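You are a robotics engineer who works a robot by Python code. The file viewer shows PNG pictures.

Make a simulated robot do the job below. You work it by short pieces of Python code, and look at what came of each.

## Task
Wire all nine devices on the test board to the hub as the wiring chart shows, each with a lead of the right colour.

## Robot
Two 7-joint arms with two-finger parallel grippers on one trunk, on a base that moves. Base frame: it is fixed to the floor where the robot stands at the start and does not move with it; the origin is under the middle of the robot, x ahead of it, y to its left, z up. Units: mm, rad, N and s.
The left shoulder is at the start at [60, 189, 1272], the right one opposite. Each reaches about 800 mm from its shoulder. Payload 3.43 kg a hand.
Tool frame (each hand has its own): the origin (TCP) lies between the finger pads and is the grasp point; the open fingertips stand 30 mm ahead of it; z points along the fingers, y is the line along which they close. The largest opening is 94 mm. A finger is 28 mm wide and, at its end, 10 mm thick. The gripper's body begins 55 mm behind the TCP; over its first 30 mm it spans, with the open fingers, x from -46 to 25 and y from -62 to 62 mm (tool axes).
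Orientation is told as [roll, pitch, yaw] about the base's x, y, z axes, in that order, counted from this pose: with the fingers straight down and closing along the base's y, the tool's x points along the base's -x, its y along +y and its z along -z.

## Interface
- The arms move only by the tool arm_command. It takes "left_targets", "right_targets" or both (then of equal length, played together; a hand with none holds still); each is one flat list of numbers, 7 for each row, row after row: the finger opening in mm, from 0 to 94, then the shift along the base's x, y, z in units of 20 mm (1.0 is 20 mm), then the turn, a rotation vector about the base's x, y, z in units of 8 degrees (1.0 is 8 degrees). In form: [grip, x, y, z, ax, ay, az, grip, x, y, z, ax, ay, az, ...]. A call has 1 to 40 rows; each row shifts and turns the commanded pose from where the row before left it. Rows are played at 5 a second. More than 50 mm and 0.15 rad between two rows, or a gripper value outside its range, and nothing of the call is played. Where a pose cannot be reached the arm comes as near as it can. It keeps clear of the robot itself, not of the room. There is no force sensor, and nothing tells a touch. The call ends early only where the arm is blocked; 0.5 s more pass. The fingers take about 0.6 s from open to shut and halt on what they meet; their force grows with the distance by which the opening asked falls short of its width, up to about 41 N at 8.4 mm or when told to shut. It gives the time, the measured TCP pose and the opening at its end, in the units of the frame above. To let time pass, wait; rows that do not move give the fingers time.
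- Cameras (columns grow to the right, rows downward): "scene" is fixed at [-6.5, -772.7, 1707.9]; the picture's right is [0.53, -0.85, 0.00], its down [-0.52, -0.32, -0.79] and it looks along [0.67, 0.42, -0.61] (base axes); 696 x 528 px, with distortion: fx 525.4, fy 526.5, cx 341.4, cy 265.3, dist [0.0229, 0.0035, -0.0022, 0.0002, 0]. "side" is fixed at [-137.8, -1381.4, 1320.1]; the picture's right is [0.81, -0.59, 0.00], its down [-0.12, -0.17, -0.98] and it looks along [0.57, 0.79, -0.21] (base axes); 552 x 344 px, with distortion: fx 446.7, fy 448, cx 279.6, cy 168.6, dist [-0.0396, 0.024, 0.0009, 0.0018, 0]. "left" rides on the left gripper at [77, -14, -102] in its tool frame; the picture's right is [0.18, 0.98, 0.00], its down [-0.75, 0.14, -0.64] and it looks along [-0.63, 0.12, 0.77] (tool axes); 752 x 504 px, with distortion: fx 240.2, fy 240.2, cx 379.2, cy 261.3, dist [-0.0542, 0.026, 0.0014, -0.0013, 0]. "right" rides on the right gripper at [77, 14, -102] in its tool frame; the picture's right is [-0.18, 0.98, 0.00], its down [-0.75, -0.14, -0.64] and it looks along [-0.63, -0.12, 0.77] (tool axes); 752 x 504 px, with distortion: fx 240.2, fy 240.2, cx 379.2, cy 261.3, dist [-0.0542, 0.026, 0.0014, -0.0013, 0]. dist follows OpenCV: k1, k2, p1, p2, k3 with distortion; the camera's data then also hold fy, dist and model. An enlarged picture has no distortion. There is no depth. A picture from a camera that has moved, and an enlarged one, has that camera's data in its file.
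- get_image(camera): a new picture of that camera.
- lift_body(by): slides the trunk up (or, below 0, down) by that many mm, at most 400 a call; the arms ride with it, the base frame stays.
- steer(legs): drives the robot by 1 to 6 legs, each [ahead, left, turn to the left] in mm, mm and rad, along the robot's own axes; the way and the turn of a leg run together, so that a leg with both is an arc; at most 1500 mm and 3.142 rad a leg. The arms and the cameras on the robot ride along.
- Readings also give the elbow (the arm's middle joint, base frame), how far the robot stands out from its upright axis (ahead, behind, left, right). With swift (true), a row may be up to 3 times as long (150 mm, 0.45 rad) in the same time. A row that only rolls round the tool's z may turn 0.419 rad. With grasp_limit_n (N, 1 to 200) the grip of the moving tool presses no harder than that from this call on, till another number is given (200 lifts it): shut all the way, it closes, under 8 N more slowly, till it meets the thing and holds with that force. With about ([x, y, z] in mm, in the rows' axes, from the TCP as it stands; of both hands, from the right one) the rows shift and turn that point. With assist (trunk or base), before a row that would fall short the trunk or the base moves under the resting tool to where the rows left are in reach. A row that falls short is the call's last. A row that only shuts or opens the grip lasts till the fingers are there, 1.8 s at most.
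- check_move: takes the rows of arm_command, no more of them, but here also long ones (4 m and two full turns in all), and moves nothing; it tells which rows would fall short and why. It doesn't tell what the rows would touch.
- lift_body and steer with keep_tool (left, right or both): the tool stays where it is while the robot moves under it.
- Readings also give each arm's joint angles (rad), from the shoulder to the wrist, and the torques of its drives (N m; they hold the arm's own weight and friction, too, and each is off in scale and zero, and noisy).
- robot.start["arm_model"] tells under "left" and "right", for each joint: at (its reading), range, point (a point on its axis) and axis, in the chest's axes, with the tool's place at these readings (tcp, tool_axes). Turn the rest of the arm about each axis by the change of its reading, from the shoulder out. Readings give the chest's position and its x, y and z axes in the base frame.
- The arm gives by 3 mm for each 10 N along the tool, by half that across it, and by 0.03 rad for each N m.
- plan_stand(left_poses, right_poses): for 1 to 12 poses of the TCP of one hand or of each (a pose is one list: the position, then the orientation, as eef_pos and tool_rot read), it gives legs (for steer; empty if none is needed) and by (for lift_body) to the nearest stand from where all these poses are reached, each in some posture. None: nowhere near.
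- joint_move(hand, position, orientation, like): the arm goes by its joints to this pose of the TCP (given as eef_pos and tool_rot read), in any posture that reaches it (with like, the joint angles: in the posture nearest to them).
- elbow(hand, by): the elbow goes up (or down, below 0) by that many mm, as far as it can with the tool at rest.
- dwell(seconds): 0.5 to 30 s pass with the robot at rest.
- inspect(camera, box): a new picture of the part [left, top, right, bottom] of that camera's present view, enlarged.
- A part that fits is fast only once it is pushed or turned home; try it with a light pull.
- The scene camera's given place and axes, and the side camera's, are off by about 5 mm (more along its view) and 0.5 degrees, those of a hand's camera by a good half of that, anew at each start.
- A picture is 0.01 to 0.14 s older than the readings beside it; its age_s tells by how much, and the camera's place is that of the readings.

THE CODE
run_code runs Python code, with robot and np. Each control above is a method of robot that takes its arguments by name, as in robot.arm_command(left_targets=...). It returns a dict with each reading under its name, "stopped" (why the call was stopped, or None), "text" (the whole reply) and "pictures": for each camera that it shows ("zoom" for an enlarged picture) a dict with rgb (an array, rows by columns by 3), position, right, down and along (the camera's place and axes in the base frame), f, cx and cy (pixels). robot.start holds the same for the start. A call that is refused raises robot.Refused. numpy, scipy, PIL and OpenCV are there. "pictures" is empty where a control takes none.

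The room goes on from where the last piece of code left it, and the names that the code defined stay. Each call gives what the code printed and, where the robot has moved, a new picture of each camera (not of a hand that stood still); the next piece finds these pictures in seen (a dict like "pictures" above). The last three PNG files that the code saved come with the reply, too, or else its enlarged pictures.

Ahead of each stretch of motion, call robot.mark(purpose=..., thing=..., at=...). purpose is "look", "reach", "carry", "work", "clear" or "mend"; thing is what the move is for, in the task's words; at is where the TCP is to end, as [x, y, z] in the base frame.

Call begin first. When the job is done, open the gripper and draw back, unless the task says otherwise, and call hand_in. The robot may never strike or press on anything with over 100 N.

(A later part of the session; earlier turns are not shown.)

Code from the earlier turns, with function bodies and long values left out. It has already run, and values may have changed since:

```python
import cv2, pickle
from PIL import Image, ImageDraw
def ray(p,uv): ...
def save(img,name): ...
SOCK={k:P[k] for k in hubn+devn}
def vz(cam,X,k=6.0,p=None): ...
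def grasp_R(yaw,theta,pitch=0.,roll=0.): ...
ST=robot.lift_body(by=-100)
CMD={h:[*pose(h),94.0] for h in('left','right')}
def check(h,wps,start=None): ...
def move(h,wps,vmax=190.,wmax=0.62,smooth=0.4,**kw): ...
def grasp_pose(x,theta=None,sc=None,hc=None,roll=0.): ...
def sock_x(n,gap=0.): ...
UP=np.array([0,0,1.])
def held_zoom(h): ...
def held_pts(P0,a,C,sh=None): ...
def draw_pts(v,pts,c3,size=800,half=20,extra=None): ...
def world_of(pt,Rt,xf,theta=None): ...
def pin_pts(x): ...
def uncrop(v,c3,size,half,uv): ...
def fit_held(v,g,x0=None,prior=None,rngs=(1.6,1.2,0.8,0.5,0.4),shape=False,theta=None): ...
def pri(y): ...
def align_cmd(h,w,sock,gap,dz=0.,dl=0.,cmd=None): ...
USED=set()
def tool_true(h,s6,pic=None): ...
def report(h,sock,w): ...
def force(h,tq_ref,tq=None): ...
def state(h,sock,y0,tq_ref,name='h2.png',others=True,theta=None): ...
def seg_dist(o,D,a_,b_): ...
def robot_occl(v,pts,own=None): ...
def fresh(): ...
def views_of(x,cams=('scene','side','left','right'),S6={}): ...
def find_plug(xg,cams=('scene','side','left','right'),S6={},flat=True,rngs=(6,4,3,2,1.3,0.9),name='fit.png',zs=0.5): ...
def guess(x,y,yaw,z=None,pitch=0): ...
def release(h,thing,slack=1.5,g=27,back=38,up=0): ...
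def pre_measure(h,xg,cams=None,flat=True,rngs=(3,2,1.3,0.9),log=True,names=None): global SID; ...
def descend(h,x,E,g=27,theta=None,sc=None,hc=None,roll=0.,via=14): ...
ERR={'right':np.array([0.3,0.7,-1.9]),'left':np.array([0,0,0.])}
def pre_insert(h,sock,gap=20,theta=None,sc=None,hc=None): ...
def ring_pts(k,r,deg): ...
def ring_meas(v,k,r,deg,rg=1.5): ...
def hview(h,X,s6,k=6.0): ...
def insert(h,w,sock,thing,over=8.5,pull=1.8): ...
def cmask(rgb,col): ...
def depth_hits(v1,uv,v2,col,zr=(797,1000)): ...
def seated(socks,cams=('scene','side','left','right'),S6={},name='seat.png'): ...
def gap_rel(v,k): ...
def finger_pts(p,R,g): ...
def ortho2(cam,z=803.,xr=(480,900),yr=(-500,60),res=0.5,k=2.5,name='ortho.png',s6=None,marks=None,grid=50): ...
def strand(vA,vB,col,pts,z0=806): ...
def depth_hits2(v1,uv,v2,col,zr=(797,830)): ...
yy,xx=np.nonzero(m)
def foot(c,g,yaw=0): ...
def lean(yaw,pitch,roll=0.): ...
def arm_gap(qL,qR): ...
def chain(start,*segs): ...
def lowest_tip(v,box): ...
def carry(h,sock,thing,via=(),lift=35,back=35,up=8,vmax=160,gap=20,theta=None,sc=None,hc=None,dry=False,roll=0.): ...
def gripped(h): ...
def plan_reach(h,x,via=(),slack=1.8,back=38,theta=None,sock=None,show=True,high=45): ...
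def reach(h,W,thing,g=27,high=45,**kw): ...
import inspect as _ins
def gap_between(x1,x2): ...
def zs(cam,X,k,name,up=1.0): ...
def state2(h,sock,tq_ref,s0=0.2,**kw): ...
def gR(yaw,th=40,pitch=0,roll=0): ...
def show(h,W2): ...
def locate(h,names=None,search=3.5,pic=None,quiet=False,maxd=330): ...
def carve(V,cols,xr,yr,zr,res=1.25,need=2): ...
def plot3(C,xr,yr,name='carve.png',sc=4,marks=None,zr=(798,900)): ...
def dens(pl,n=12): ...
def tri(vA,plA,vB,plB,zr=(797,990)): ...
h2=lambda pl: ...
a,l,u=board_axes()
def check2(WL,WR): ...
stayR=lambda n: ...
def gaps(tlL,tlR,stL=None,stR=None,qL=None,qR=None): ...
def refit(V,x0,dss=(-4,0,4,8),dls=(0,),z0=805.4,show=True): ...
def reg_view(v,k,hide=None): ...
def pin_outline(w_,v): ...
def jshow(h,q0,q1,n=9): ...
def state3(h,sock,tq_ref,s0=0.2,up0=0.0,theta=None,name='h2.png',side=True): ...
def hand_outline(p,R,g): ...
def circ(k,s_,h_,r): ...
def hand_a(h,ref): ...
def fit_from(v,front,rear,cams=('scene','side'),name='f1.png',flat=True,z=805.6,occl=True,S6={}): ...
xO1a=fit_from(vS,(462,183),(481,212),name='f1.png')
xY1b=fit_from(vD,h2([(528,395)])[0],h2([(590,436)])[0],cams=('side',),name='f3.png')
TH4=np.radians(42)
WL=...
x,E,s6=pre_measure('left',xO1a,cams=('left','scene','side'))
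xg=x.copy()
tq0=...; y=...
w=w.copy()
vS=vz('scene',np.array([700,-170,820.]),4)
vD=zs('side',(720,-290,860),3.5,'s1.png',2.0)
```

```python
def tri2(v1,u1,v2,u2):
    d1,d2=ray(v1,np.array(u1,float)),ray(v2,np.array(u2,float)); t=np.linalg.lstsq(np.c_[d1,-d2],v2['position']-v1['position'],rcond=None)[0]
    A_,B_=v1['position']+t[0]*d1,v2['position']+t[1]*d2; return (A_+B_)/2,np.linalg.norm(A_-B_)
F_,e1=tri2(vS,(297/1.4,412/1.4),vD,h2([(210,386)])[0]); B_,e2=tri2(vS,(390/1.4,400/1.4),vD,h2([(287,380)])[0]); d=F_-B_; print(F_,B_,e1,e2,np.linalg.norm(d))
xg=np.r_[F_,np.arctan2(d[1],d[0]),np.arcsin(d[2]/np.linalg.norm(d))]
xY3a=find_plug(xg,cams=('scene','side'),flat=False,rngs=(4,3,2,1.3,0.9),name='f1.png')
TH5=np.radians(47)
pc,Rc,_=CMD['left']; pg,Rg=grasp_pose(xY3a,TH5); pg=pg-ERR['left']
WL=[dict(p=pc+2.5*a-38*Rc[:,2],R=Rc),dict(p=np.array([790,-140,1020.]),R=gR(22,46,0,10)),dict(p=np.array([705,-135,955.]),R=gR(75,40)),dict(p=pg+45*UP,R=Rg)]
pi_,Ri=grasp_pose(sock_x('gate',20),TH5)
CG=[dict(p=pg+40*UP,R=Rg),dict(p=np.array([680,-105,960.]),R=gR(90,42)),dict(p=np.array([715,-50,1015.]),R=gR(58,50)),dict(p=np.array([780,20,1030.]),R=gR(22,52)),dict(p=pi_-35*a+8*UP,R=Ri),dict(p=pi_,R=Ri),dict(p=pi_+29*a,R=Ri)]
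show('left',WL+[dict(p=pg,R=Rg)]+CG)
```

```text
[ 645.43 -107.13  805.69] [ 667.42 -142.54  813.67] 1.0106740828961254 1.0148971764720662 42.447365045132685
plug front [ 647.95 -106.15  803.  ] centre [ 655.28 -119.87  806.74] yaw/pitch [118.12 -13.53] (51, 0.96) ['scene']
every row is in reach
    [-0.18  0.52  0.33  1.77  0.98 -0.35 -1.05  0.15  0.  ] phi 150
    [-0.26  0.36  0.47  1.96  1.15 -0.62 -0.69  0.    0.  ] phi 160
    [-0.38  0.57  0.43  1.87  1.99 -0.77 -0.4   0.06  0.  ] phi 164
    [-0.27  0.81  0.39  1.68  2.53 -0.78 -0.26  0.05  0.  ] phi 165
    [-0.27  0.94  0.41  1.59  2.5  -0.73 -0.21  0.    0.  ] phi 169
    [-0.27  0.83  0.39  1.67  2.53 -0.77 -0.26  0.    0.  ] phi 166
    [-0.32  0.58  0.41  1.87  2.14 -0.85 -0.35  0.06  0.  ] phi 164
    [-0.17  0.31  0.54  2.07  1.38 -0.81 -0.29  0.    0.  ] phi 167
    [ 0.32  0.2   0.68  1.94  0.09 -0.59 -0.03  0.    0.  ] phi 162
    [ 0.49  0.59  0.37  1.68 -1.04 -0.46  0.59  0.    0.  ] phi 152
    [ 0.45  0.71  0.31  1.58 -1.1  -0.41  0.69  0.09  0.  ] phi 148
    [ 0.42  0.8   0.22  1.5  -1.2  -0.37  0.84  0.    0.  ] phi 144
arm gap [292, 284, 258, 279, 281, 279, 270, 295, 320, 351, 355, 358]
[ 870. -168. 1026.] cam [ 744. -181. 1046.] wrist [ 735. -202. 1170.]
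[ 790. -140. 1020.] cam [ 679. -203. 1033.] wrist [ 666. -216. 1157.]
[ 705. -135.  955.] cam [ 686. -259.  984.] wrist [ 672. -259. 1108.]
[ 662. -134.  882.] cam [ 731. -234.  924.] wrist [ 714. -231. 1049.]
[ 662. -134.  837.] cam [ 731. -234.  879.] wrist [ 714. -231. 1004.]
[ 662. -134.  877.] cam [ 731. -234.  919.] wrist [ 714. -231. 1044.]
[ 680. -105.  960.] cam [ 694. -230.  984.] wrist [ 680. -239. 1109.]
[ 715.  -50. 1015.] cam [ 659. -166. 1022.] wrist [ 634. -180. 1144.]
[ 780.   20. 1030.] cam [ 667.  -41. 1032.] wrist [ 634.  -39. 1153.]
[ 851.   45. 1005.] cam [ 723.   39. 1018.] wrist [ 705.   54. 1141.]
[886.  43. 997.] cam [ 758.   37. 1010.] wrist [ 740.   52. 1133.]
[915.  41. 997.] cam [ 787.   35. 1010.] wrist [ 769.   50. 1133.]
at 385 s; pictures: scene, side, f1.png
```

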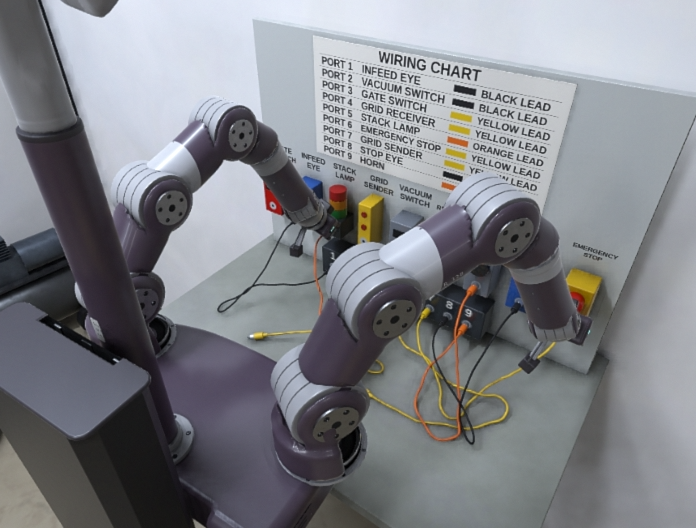

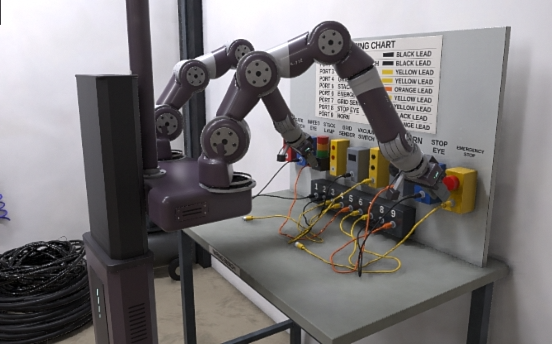

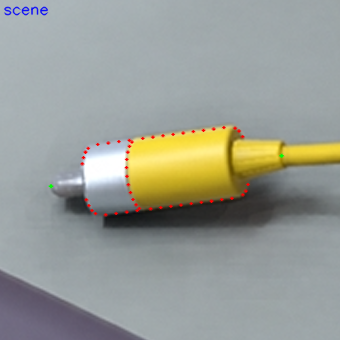

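```python
release('left','orange lead in the stack lamp',slack=2.5)
show('left',WL[1:])
reach('left',WL[1:],'yellow lead',g=25)
x,E,s6=pre_measure('left',xY3a,cams=('left','scene','side'),flat=False)
print(x,np.degrees(x[3:]))
```

```text
l t=386.8 rows=5 at [ 870.4 -168.6 1025.8] err [ 0.1 -0.2 -0.5] rot [-0.05 -0.15 -0.24] grip 27.9 q [-0.18  0.5   0.34  1.78  0.96 -0.35 -1.03]
every row is in reach
    [-0.26  0.36  0.47  1.96  1.15 -0.62 -0.69  0.    0.  ] phi 160
    [-0.38  0.57  0.43  1.87  1.99 -0.77 -0.4   0.06  0.  ] phi 164
    [-0.27  0.82  0.39  1.68  2.53 -0.78 -0.26  0.05  0.  ] phi 165
arm gap [284, 258, 279]
[ 790. -140. 1020.] cam [ 679. -203. 1033.] wrist [ 666. -216. 1157.]
[ 705. -135.  955.] cam [ 686. -259.  984.] wrist [ 672. -259. 1108.]
[ 662. -134.  882.] cam [ 731. -234.  924.] wrist [ 714. -231. 1049.]
l t=391.1 rows=20 at [ 661.8 -134.2  882.1] err [-0.5 -0.3  0.4] rot [ 0.13  0.23 -0.23] grip 25.4 q [-0.26  0.8   0.39  1.7   2.53 -0.78 -0.26]
left holes [] rings {} off [0. 0. 0.] holes only [0. 0. 0.]
true-cmd [ 1.24 -0.32 -0.44] [ 0.17  0.45 -0.12] read-cmd [-0.51 -0.31  0.42]
plug front [ 646.48 -106.62  805.94] centre [ 654.35 -120.33  808.44] yaw/pitch [119.87  -8.96] (105, 0.73) ['left', 'scene']
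[ 646.48 -106.62  805.94    2.09   -0.16] [119.87  -8.96]
at 391 s; pictures: scene, left, side, fit.png
```

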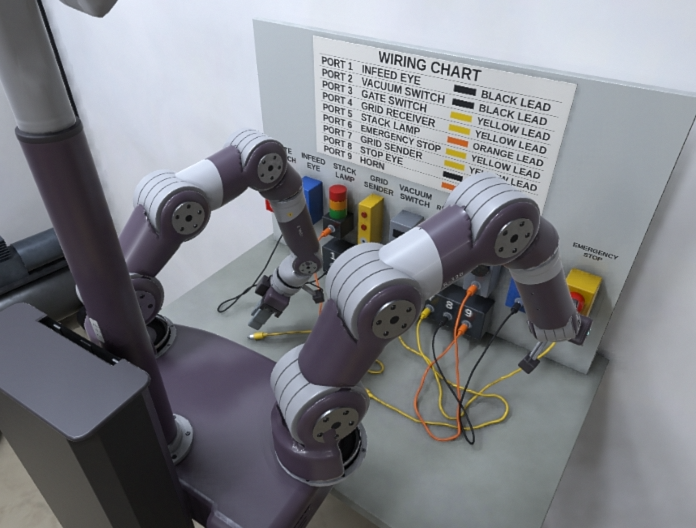

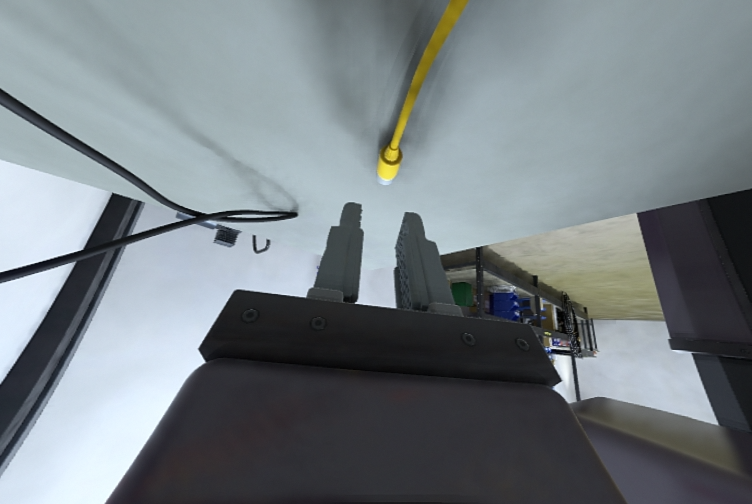

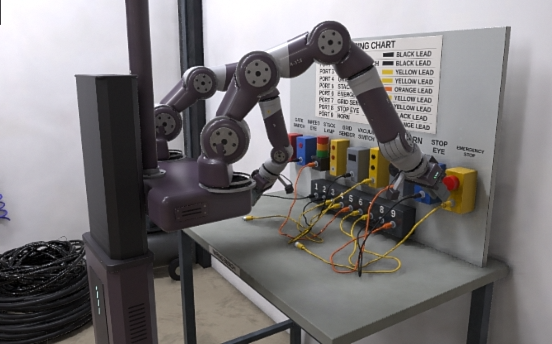

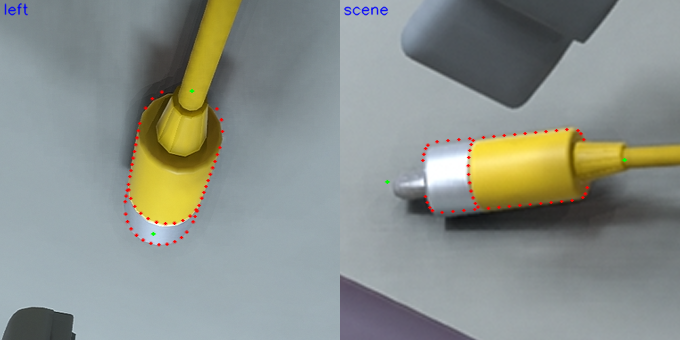

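```python
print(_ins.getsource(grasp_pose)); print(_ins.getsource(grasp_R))
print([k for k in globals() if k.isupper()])
pg,Rg=grasp_pose(x,TH5)
print(pg,Rg)
for c in [(-14,0,30),(14,0,30),(-8,0,30),(8,0,30)]: print(c,pg+Rg@np.array(c))
print(check('left',[dict(p=pg,R=Rg)]))
```

```text
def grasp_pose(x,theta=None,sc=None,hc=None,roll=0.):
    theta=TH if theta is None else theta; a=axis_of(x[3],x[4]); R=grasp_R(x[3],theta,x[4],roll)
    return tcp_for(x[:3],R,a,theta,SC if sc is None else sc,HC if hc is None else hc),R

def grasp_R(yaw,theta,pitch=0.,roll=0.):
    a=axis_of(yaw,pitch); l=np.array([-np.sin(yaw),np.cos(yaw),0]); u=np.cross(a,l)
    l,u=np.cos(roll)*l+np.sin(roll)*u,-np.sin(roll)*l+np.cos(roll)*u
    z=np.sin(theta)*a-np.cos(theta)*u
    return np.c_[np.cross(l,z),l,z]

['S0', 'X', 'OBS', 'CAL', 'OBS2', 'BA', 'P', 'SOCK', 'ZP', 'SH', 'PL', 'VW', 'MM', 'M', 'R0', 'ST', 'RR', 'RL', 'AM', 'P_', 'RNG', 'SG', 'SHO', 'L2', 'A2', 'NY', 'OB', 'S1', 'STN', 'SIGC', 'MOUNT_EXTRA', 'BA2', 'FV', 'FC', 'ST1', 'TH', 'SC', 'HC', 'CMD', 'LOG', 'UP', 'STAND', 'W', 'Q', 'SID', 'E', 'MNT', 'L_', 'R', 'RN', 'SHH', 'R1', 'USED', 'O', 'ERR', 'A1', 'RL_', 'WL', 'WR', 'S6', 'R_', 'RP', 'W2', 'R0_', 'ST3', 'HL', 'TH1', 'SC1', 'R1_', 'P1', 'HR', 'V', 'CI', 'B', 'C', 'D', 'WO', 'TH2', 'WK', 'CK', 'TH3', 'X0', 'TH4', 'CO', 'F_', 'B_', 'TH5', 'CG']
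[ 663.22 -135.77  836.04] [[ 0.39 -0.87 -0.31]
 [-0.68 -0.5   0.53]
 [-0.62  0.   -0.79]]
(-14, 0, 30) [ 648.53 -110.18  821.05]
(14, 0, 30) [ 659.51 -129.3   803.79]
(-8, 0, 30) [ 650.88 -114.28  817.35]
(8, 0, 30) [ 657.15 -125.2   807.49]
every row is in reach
at 391 s; pictures: scene, side
```

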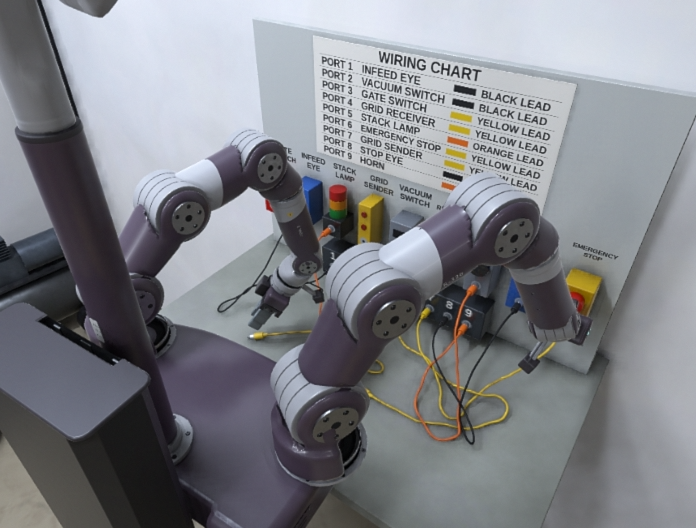

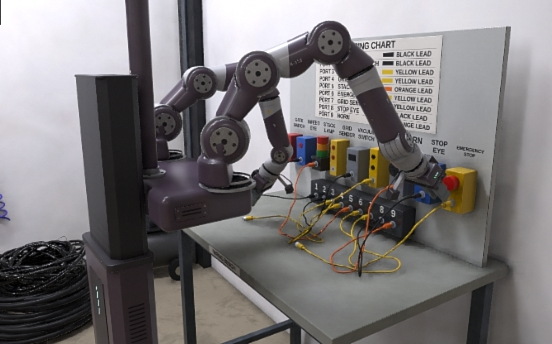

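```python
descend('left',x,E,g=25,theta=TH5)
print(gripped('left'))
tq_g=np.array(ST['left_joint torques'])
pg,Rg,_=CMD['left']
CG2=[dict(p=pg+40*UP,R=Rg,g=0,v=110)]+[dict(w_) for w_ in CG[1:]]
show('left',CG2)
```

```text
l t=393.0 rows=6 at [ 663.  -137.1  836. ] err [ 1.  -1.6 -0.5] rot [0.06 0.18 0.13] grip 13.5 q [-0.28  0.98  0.39  1.56  2.53 -0.83 -0.2 ]
True
every row is in reach
    [-0.29  0.88  0.37  1.62  2.55 -0.87 -0.23  0.    0.  ] phi 165
    [-0.32  0.58  0.41  1.88  2.14 -0.85 -0.35  0.08  0.  ] phi 164
    [-0.17  0.31  0.53  2.07  1.38 -0.81 -0.29  0.    0.  ] phi 167
    [ 0.32  0.21  0.67  1.95  0.09 -0.59 -0.03  0.    0.  ] phi 162
    [ 0.49  0.6   0.36  1.69 -1.04 -0.46  0.59  0.    0.  ] phi 152
    [ 0.45  0.71  0.3   1.58 -1.09 -0.41  0.69  0.09  0.  ] phi 148
    [ 0.42  0.81  0.21  1.5  -1.2  -0.37  0.84  0.    0.  ] phi 144
arm gap [276, 270, 295, 321, 352, 355, 359]
[ 662. -135.  876.] cam [ 736. -235.  910.] wrist [ 722. -242. 1035.]
[ 680. -105.  960.] cam [ 694. -230.  984.] wrist [ 680. -239. 1109.]
[ 715.  -50. 1015.] cam [ 659. -166. 1022.] wrist [ 634. -180. 1144.]
[ 780.   20. 1030.] cam [ 667.  -41. 1032.] wrist [ 634.  -39. 1153.]
[ 851.   45. 1005.] cam [ 723.   39. 1018.] wrist [ 705.   54. 1141.]
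[886.  43. 997.] cam [ 758.   37. 1010.] wrist [ 740.   52. 1133.]
[915.  41. 997.] cam [ 787.   35. 1010.] wrist [ 769.   50. 1133.]
at 393 s; pictures: scene, left, side
```

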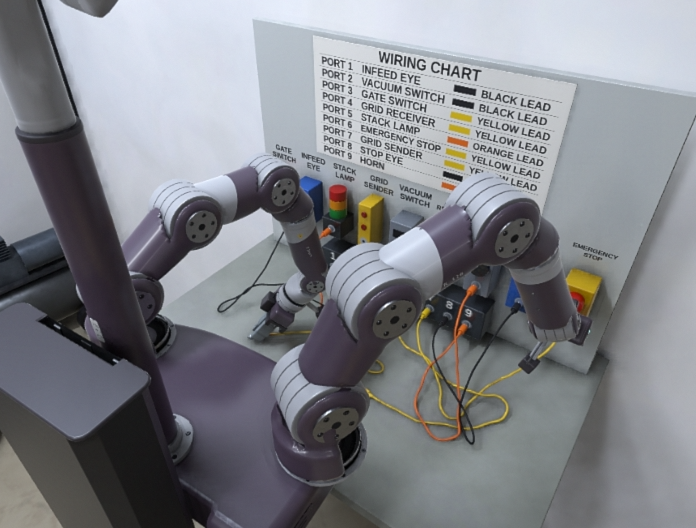

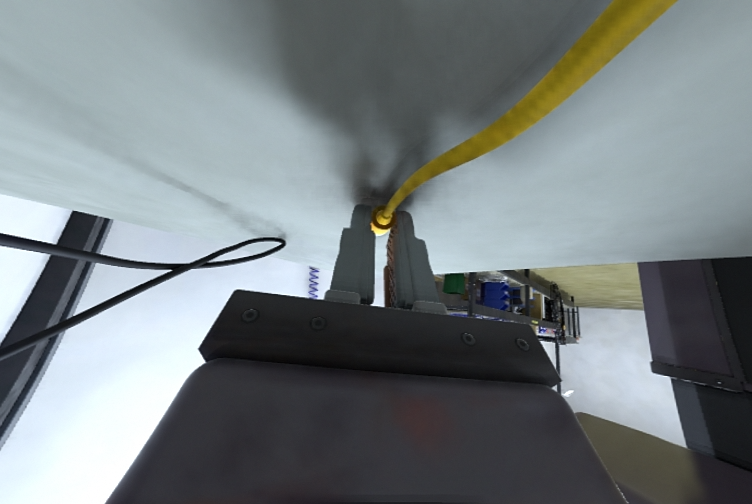

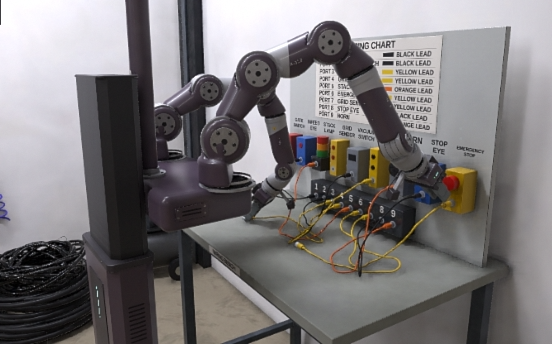

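```python
robot.mark(purpose='carry',thing='yellow lead to the gate switch',at=[915.,41.,997.])
move('left',CG2[:3],vmax=130); fresh()
print(gripped('left'))
zs('side',np.array([760,-200,880.]),3,'a.png')
zs('scene',np.array([740,-200,880.]),3,'b.png')
```

```text
l t=396.0 rows=13 at [ 713.9  -50.2 1015.1] err [-1.1 -0.2  0.1] rot [-0.07 -0.04 -0.22] grip 13.5 q [-0.17  0.29  0.54  2.09  1.37 -0.81 -0.29]
True
at 396 s; pictures: scene, left, side, a.png, b.png
```

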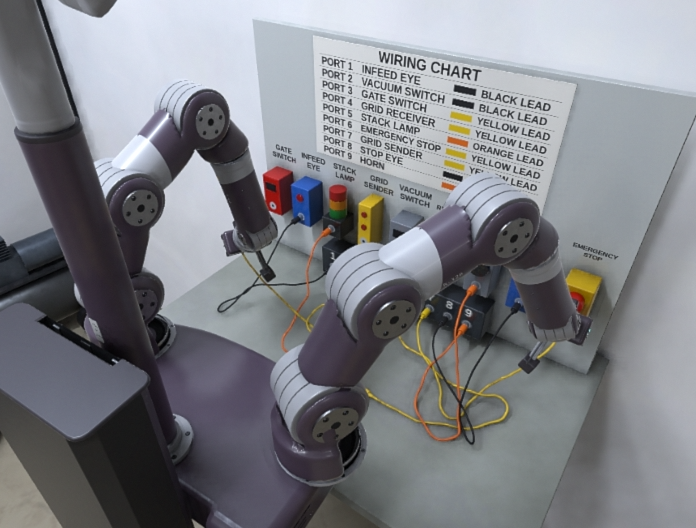

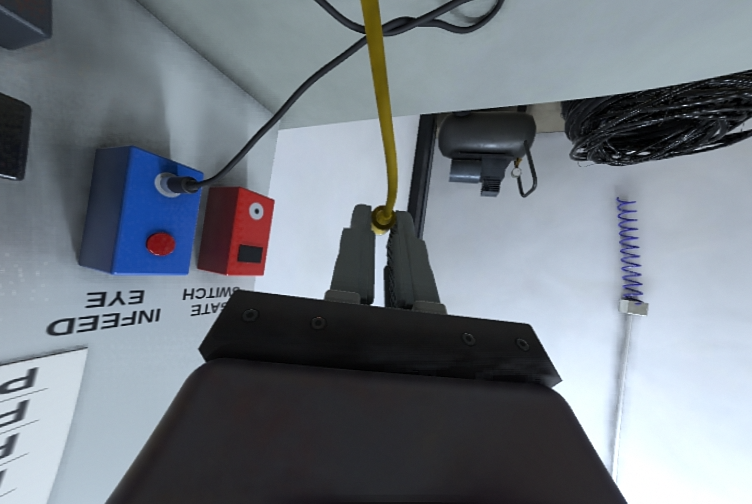

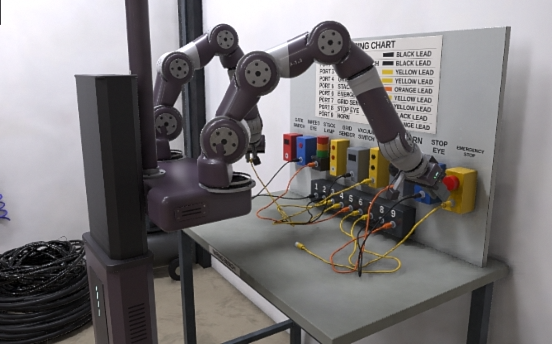

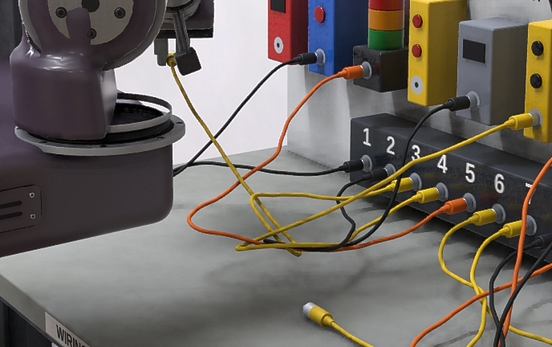

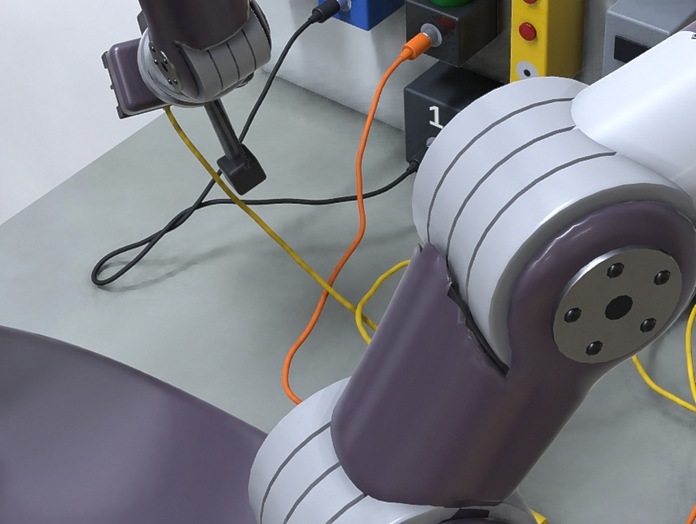

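```python
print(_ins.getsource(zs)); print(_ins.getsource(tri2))
zs('side',np.array([730,-300,850.]),6,'a.png')
pic=robot.get_image(camera='right')['pictures']['right']; Image.fromarray(pic['rgb']).save('c.png')
print(ST['left_joint torques'])
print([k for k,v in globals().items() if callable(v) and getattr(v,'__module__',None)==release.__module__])
```

```text
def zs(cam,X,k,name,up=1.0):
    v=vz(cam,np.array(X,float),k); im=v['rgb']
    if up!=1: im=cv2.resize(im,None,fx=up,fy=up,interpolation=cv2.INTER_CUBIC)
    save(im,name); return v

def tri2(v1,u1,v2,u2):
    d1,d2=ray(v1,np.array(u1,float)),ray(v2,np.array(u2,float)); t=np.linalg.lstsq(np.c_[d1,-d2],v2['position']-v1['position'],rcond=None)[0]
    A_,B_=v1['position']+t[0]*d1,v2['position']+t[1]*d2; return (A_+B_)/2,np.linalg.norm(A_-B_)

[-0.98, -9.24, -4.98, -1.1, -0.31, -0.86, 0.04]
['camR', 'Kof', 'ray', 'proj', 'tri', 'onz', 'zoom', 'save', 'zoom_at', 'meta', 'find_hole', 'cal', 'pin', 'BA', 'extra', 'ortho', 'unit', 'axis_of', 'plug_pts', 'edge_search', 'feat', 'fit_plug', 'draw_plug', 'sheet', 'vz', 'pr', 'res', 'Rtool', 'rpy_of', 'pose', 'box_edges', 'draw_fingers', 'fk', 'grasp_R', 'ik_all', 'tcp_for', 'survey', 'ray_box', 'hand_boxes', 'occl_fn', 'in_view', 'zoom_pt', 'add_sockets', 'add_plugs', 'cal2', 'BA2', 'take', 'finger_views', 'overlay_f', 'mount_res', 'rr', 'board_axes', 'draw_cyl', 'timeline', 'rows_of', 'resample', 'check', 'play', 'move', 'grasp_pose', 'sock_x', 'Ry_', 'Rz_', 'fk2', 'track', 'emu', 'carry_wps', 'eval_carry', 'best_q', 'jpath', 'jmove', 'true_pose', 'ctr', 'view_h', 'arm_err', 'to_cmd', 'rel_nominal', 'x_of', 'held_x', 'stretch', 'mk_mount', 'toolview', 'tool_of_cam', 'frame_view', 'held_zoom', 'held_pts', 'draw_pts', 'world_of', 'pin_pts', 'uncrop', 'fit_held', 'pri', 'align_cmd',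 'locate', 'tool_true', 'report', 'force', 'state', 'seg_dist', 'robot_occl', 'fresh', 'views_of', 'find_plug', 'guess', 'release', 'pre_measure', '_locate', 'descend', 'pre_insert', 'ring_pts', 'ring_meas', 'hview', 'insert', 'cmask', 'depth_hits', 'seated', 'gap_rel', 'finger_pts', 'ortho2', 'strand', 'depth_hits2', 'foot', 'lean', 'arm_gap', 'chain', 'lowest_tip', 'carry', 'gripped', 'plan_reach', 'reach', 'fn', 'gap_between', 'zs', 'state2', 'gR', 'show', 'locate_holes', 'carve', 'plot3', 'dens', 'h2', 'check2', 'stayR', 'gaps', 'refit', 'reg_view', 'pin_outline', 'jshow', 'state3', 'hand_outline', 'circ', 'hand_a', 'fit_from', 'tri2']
at 396 s; pictures: a.png, c.png
```

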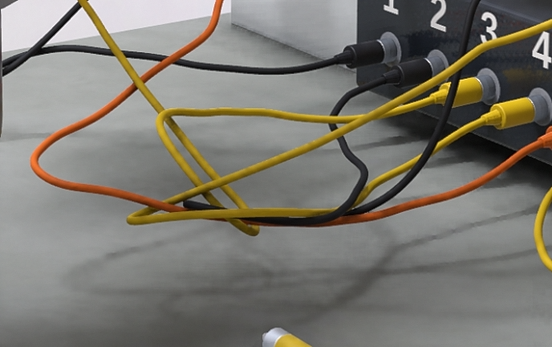

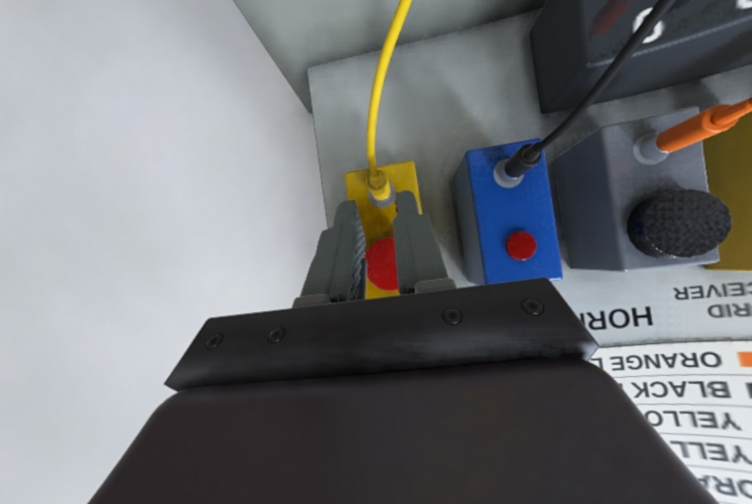

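```python
move('left',[CG2[3]],vmax=110); fresh()
print(gripped('left'),ST['left_joint torques'])
zs('side',np.array([760,-200,880.]),3,'a.png',1.4)
zs('side',np.array([730,-280,870.]),6,'b.png',1.4)
zs('scene',np.array([760,-130,900.]),3,'c.png')
```

```text
l t=398.4 rows=8 at [ 779.7   19.8 1030.3] err [-0.3 -0.2  0.3] rot [ 0.35 -0.01  0.12] grip 13.5 q [ 0.33  0.19  0.67  1.96  0.09 -0.59 -0.04]
True [-0.53, -9.77, -5.77, -2.31, -0.13, -0.89, 0.02]
at 398 s; pictures: scene, left, side, a.png, b.png, c.png
```

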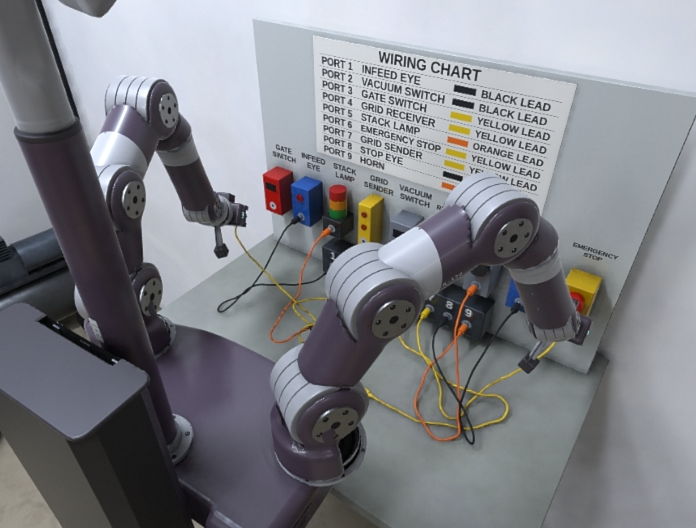

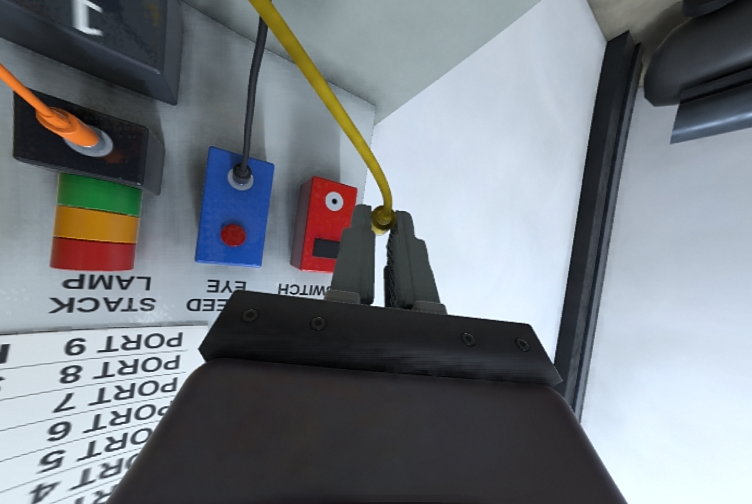

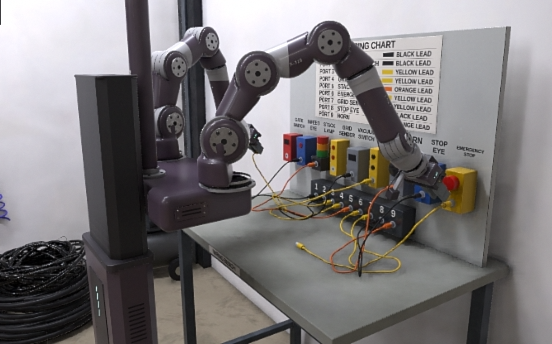

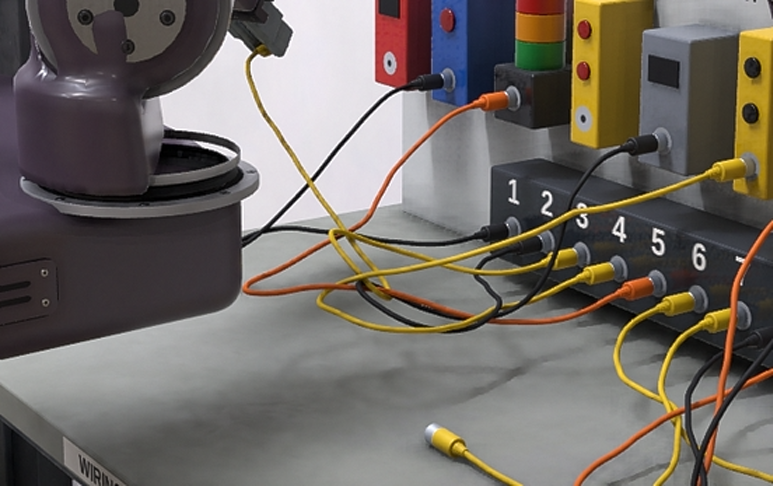

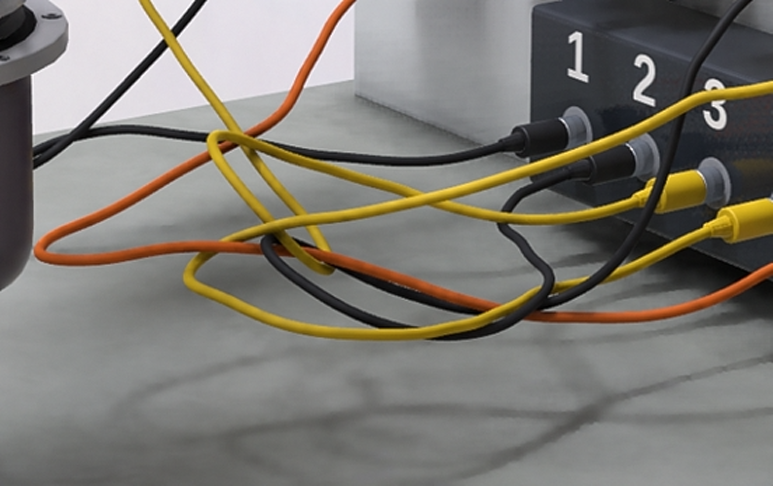

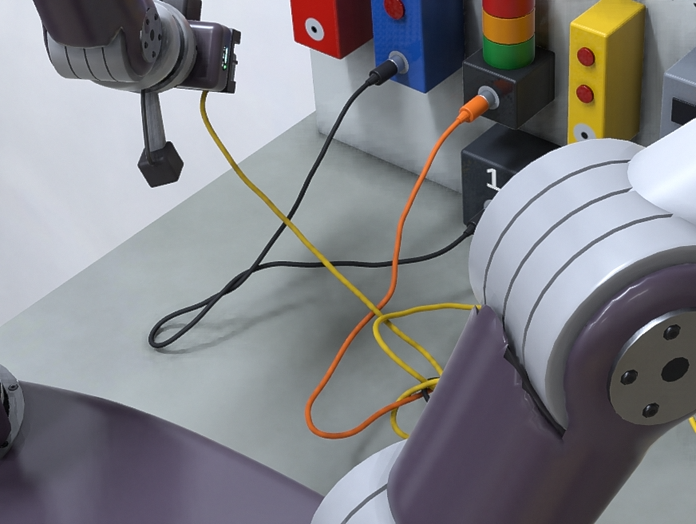

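```python
W=[dict(CG2[4]),dict(CG2[5],v=70)]
move('left',W,vmax=110); fresh()
tq0=np.array(ST['left_joint torques']); print(gripped('left'),tq0)
w,y=state3('left','gate',tq0,s0=0.5,theta=TH5)
zs('side',np.array([800,-150,900.]),3.5,'a.png',1.4)
zs('scene',np.array([800,-100,900.]),3,'c.png')
```

```text
l t=400.5 rows=9 at [886.4  42.2 995.8] err [ 0.3 -0.7 -0.9] rot [ 0.    0.07 -0.03] grip 13.5 q [ 0.46  0.69  0.3   1.59 -1.11 -0.42  0.7 ]
True [ -0.71 -14.71  -6.51  -3.3    0.24  -0.71  -0.05]
  cand 57.6 [ 0.22 -0.05  0.24] [-0.1 -2.2] [(11, 11), (10, 7), (16, 16), (15, 14), (11, 11)]
  cand 57.6 [ 0.22 -0.05  0.23] [-0.1 -2.2] [(11, 11), (10, 7), (16, 16), (15, 14), (11, 11)]
  cand 55.6 [ 0.2  -0.03  0.24] [-0.  -2.2] [(11, 11), (10, 7), (16, 16), (15, 13), (11, 10)]
  cand 55.6 [ 0.19 -0.02  0.25] [-0.  -2.2] [(11, 11), (10, 7), (16, 16), (15, 13), (11, 10)]
left holes [] rings {'p1': (31, 0.12), 'infeed': (30, 0.07), 'stack': (31, 0.03)} off [ 0.16  0.95 -0.93] holes only [0. 0. 0.]
true-cmd a,l,u [-0.58  0.37 -2.09] [-0.02  0.23  0.01] F [0. 0. 0.] [-0.71, -14.71, -6.51, -3.3, 0.24, -0.71, -0.05]
in hand [ 0.2  -0.08  0.2 ] [-0.11 -2.25] [(11, 11), (9, 6), (16, 16), (15, 14), (11, 10)]
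collar gap 20.48  pin lat 0.27 up -2.39  yaw -0.1 pitch -2.5
at 401 s; pictures: scene, left, side, h2.png, a.png, c.png
```

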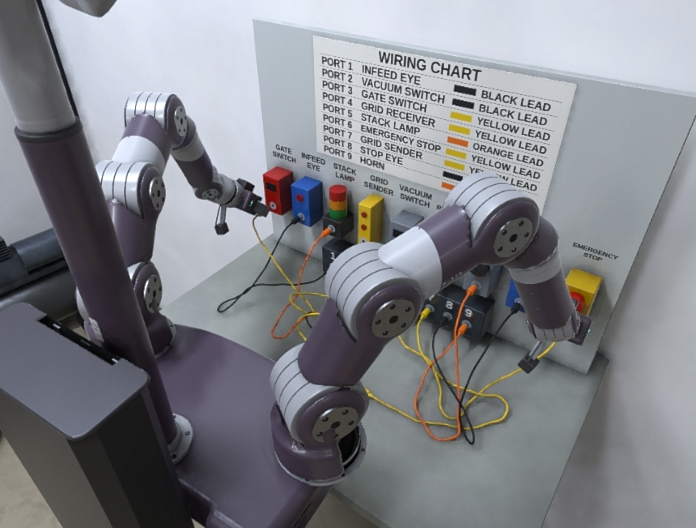

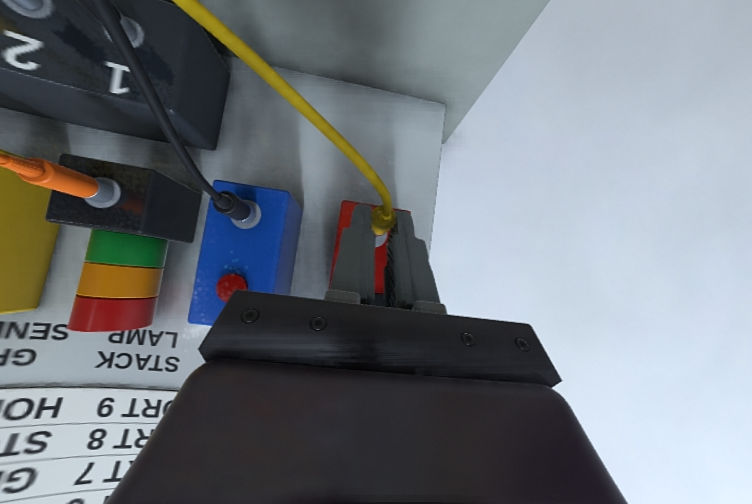

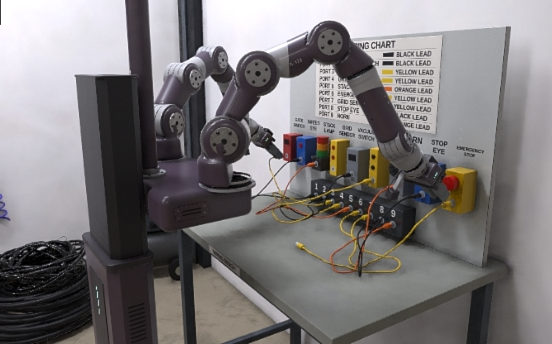

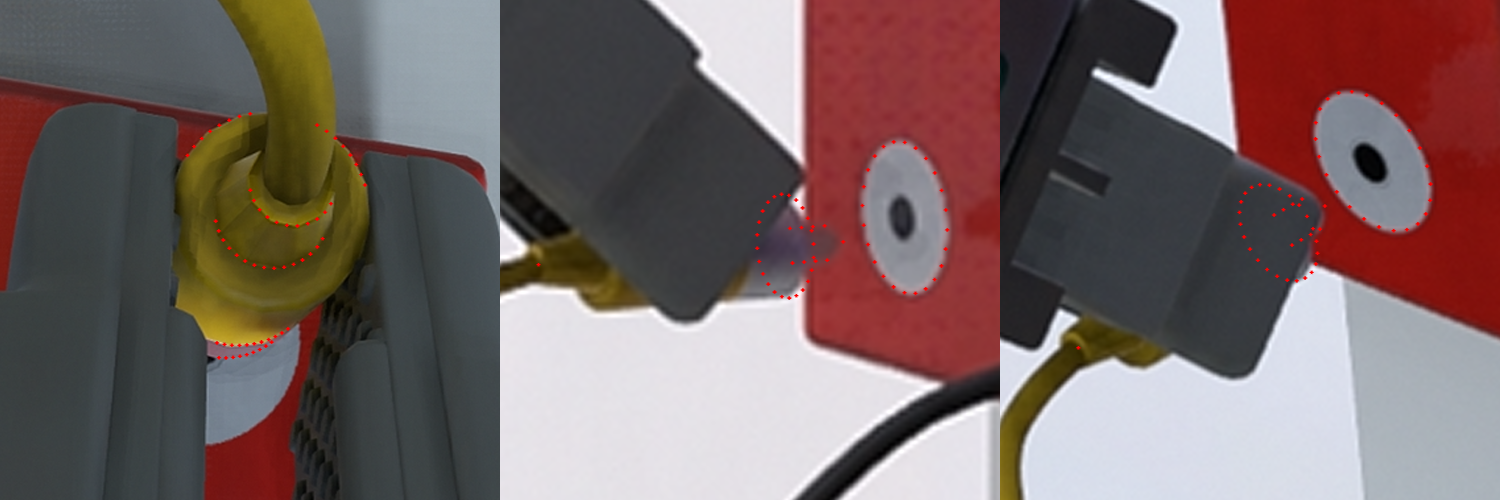

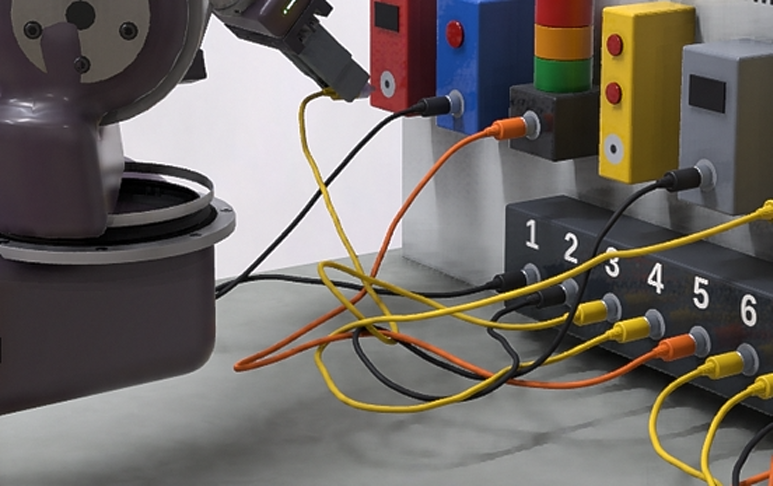

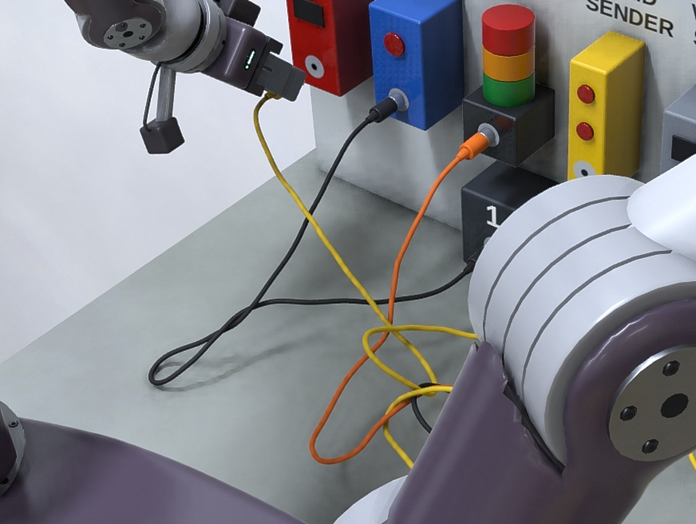

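```python
insert('left',w,'gate','yellow lead in the gate switch',over=9.5,pull=2.2)
w2,y2=state('left','gate',y,tq0,others=False,theta=TH5)
zs('side',SOCK['gate']-20*a,6,'a.png',1.4)
```

```text
l t=402.8 rows=10 at [906.3  41.5 995.8] err [ 3.1  0.  -1.3] rot [-0.15 -0.07 -0.14] grip 13.4 q [ 0.44  0.72  0.31  1.53 -1.05 -0.44  0.67]
left holes [] rings {'infeed': (31, 0.04), 'stack': (31, 0.04)} off [-0.11  1.67  0.13] holes only [0. 0. 0.]
true-cmd a,l,u [ 2.57  0.42 -2.63] [-0.19 -0.22 -0.14] F [-4.7 -0.7  1.8] [0.24, -14.6, -6.38, -2.45, 0.01, -0.49, -0.03]
in hand [0.23 0.06 0.25] [ 0.16 -1.84] [(11, 11), (10, 10), (16, 16), (15, 13), (11, 10)]
collar gap -1.07  pin lat 0.05 up -0.02  yaw 0.1 pitch 0.9
at 403 s; pictures: scene, left, side, h2.png, a.png
```

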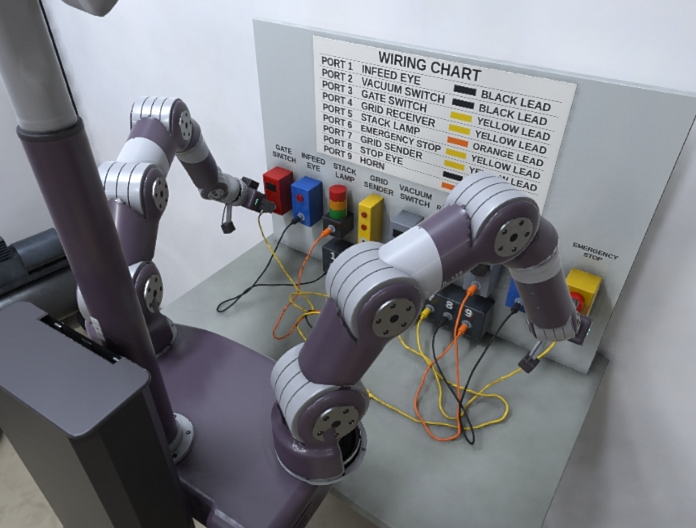

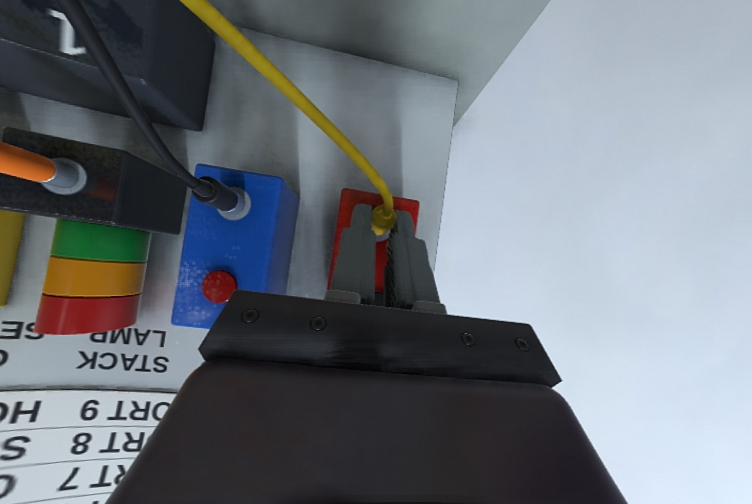

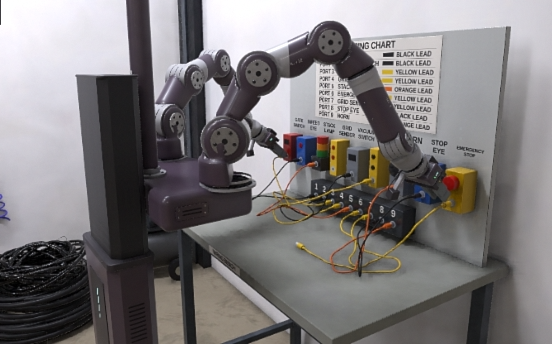

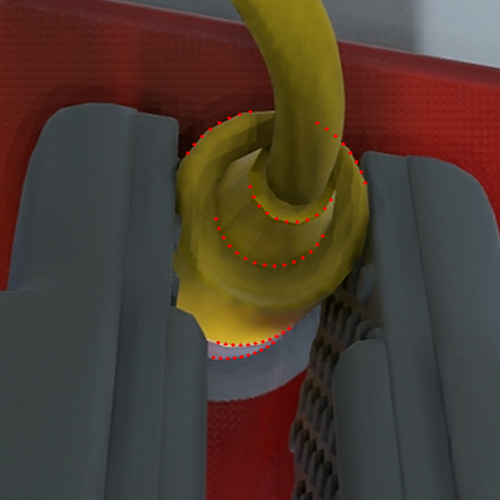

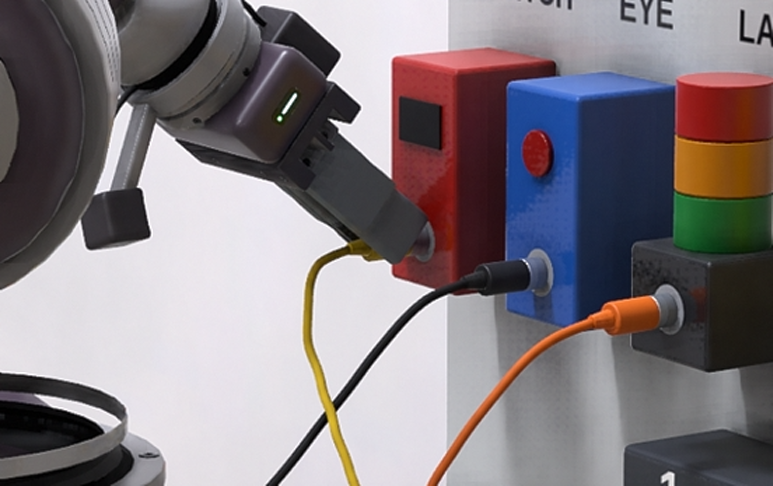

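```python
USED.add('gate')
vs_=zs('side',np.array([700,-540,850.]),4,'a.png',2)
vc_=zs('scene',np.array([720,-570,850.]),3.2,'b.png',1.6)
```

```text
at 403 s; pictures: a.png, b.png
```

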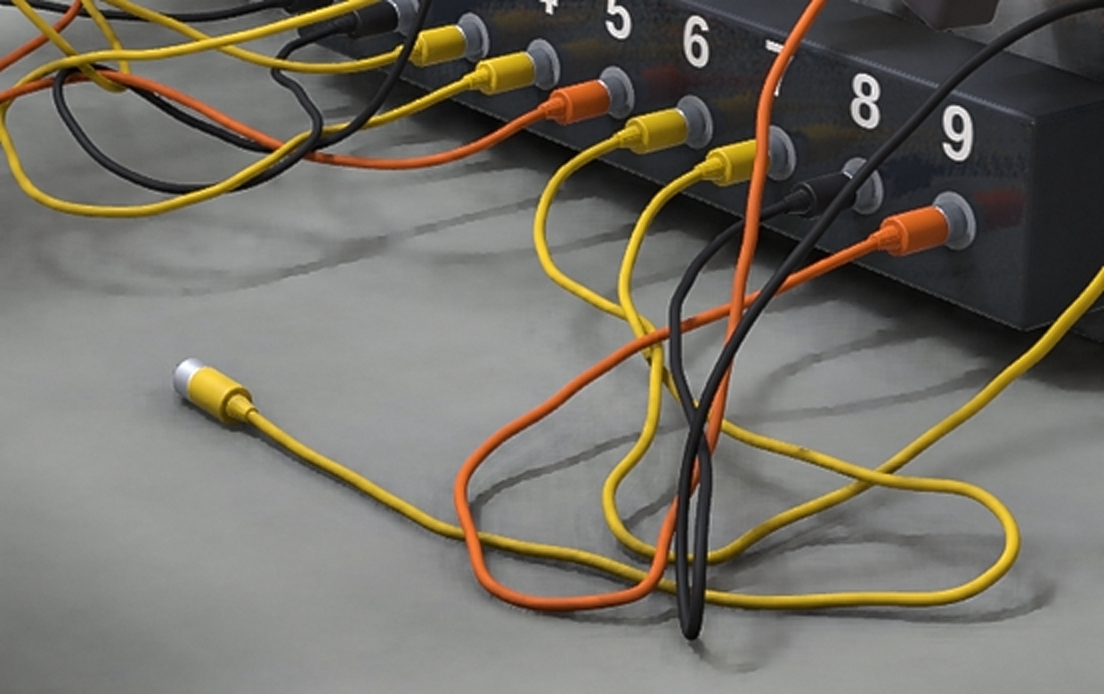

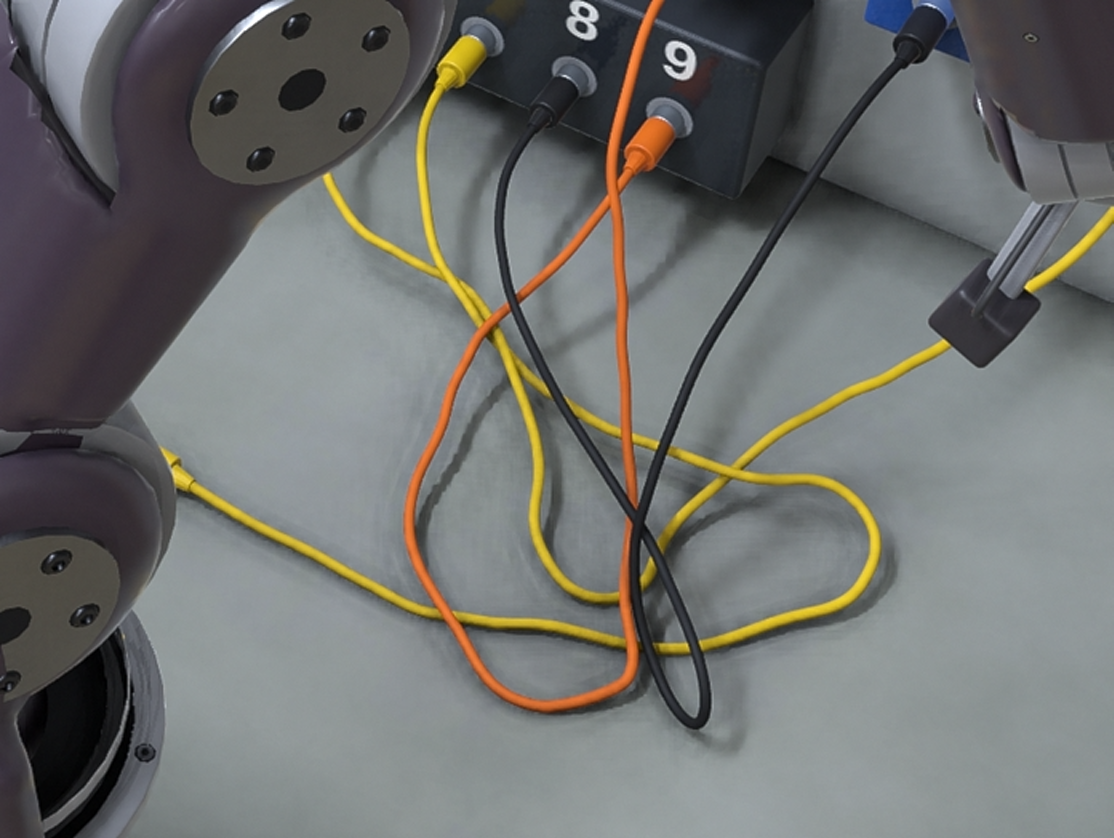

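```python
C3=carve([vs_,vc_],['O','Y','K'],(560,900),(-760,-380),(797,1000),res=2.0)
plot3(C3,(560,900),(-760,-380),zr=(798,960))
xx=find_plug(xY1b,cams=('scene','side'),rngs=(4,3,2,1.3,0.9))
for th in (40,44,47):
    pg,Rg=grasp_pose(xx,np.radians(th)); print(th,pg,'cam',pg+Rg@np.array([77,14,-102]),'tip',pg+Rg@np.array([14,0,30]))
```

```text
Traceback (most recent call last):
  File "code203", line 2, in <module>
    plot3(C3,(560,900),(-760,-380),zr=(798,960))
    ~~~~~^^^^^^^^^^^^^^^^^^^^^^^^^^^^^^^^^^^^^^^
  File "code130", line 16, in plot3
    import matplotlib; matplotlib.use('Agg'); import matplotlib.pyplot as plt
    ^^^^^^^^^^^^^^^^^
ModuleNotFoundError: No module named 'matplotlib'
at 403 s; pictures: none, as the robot has not moved
```

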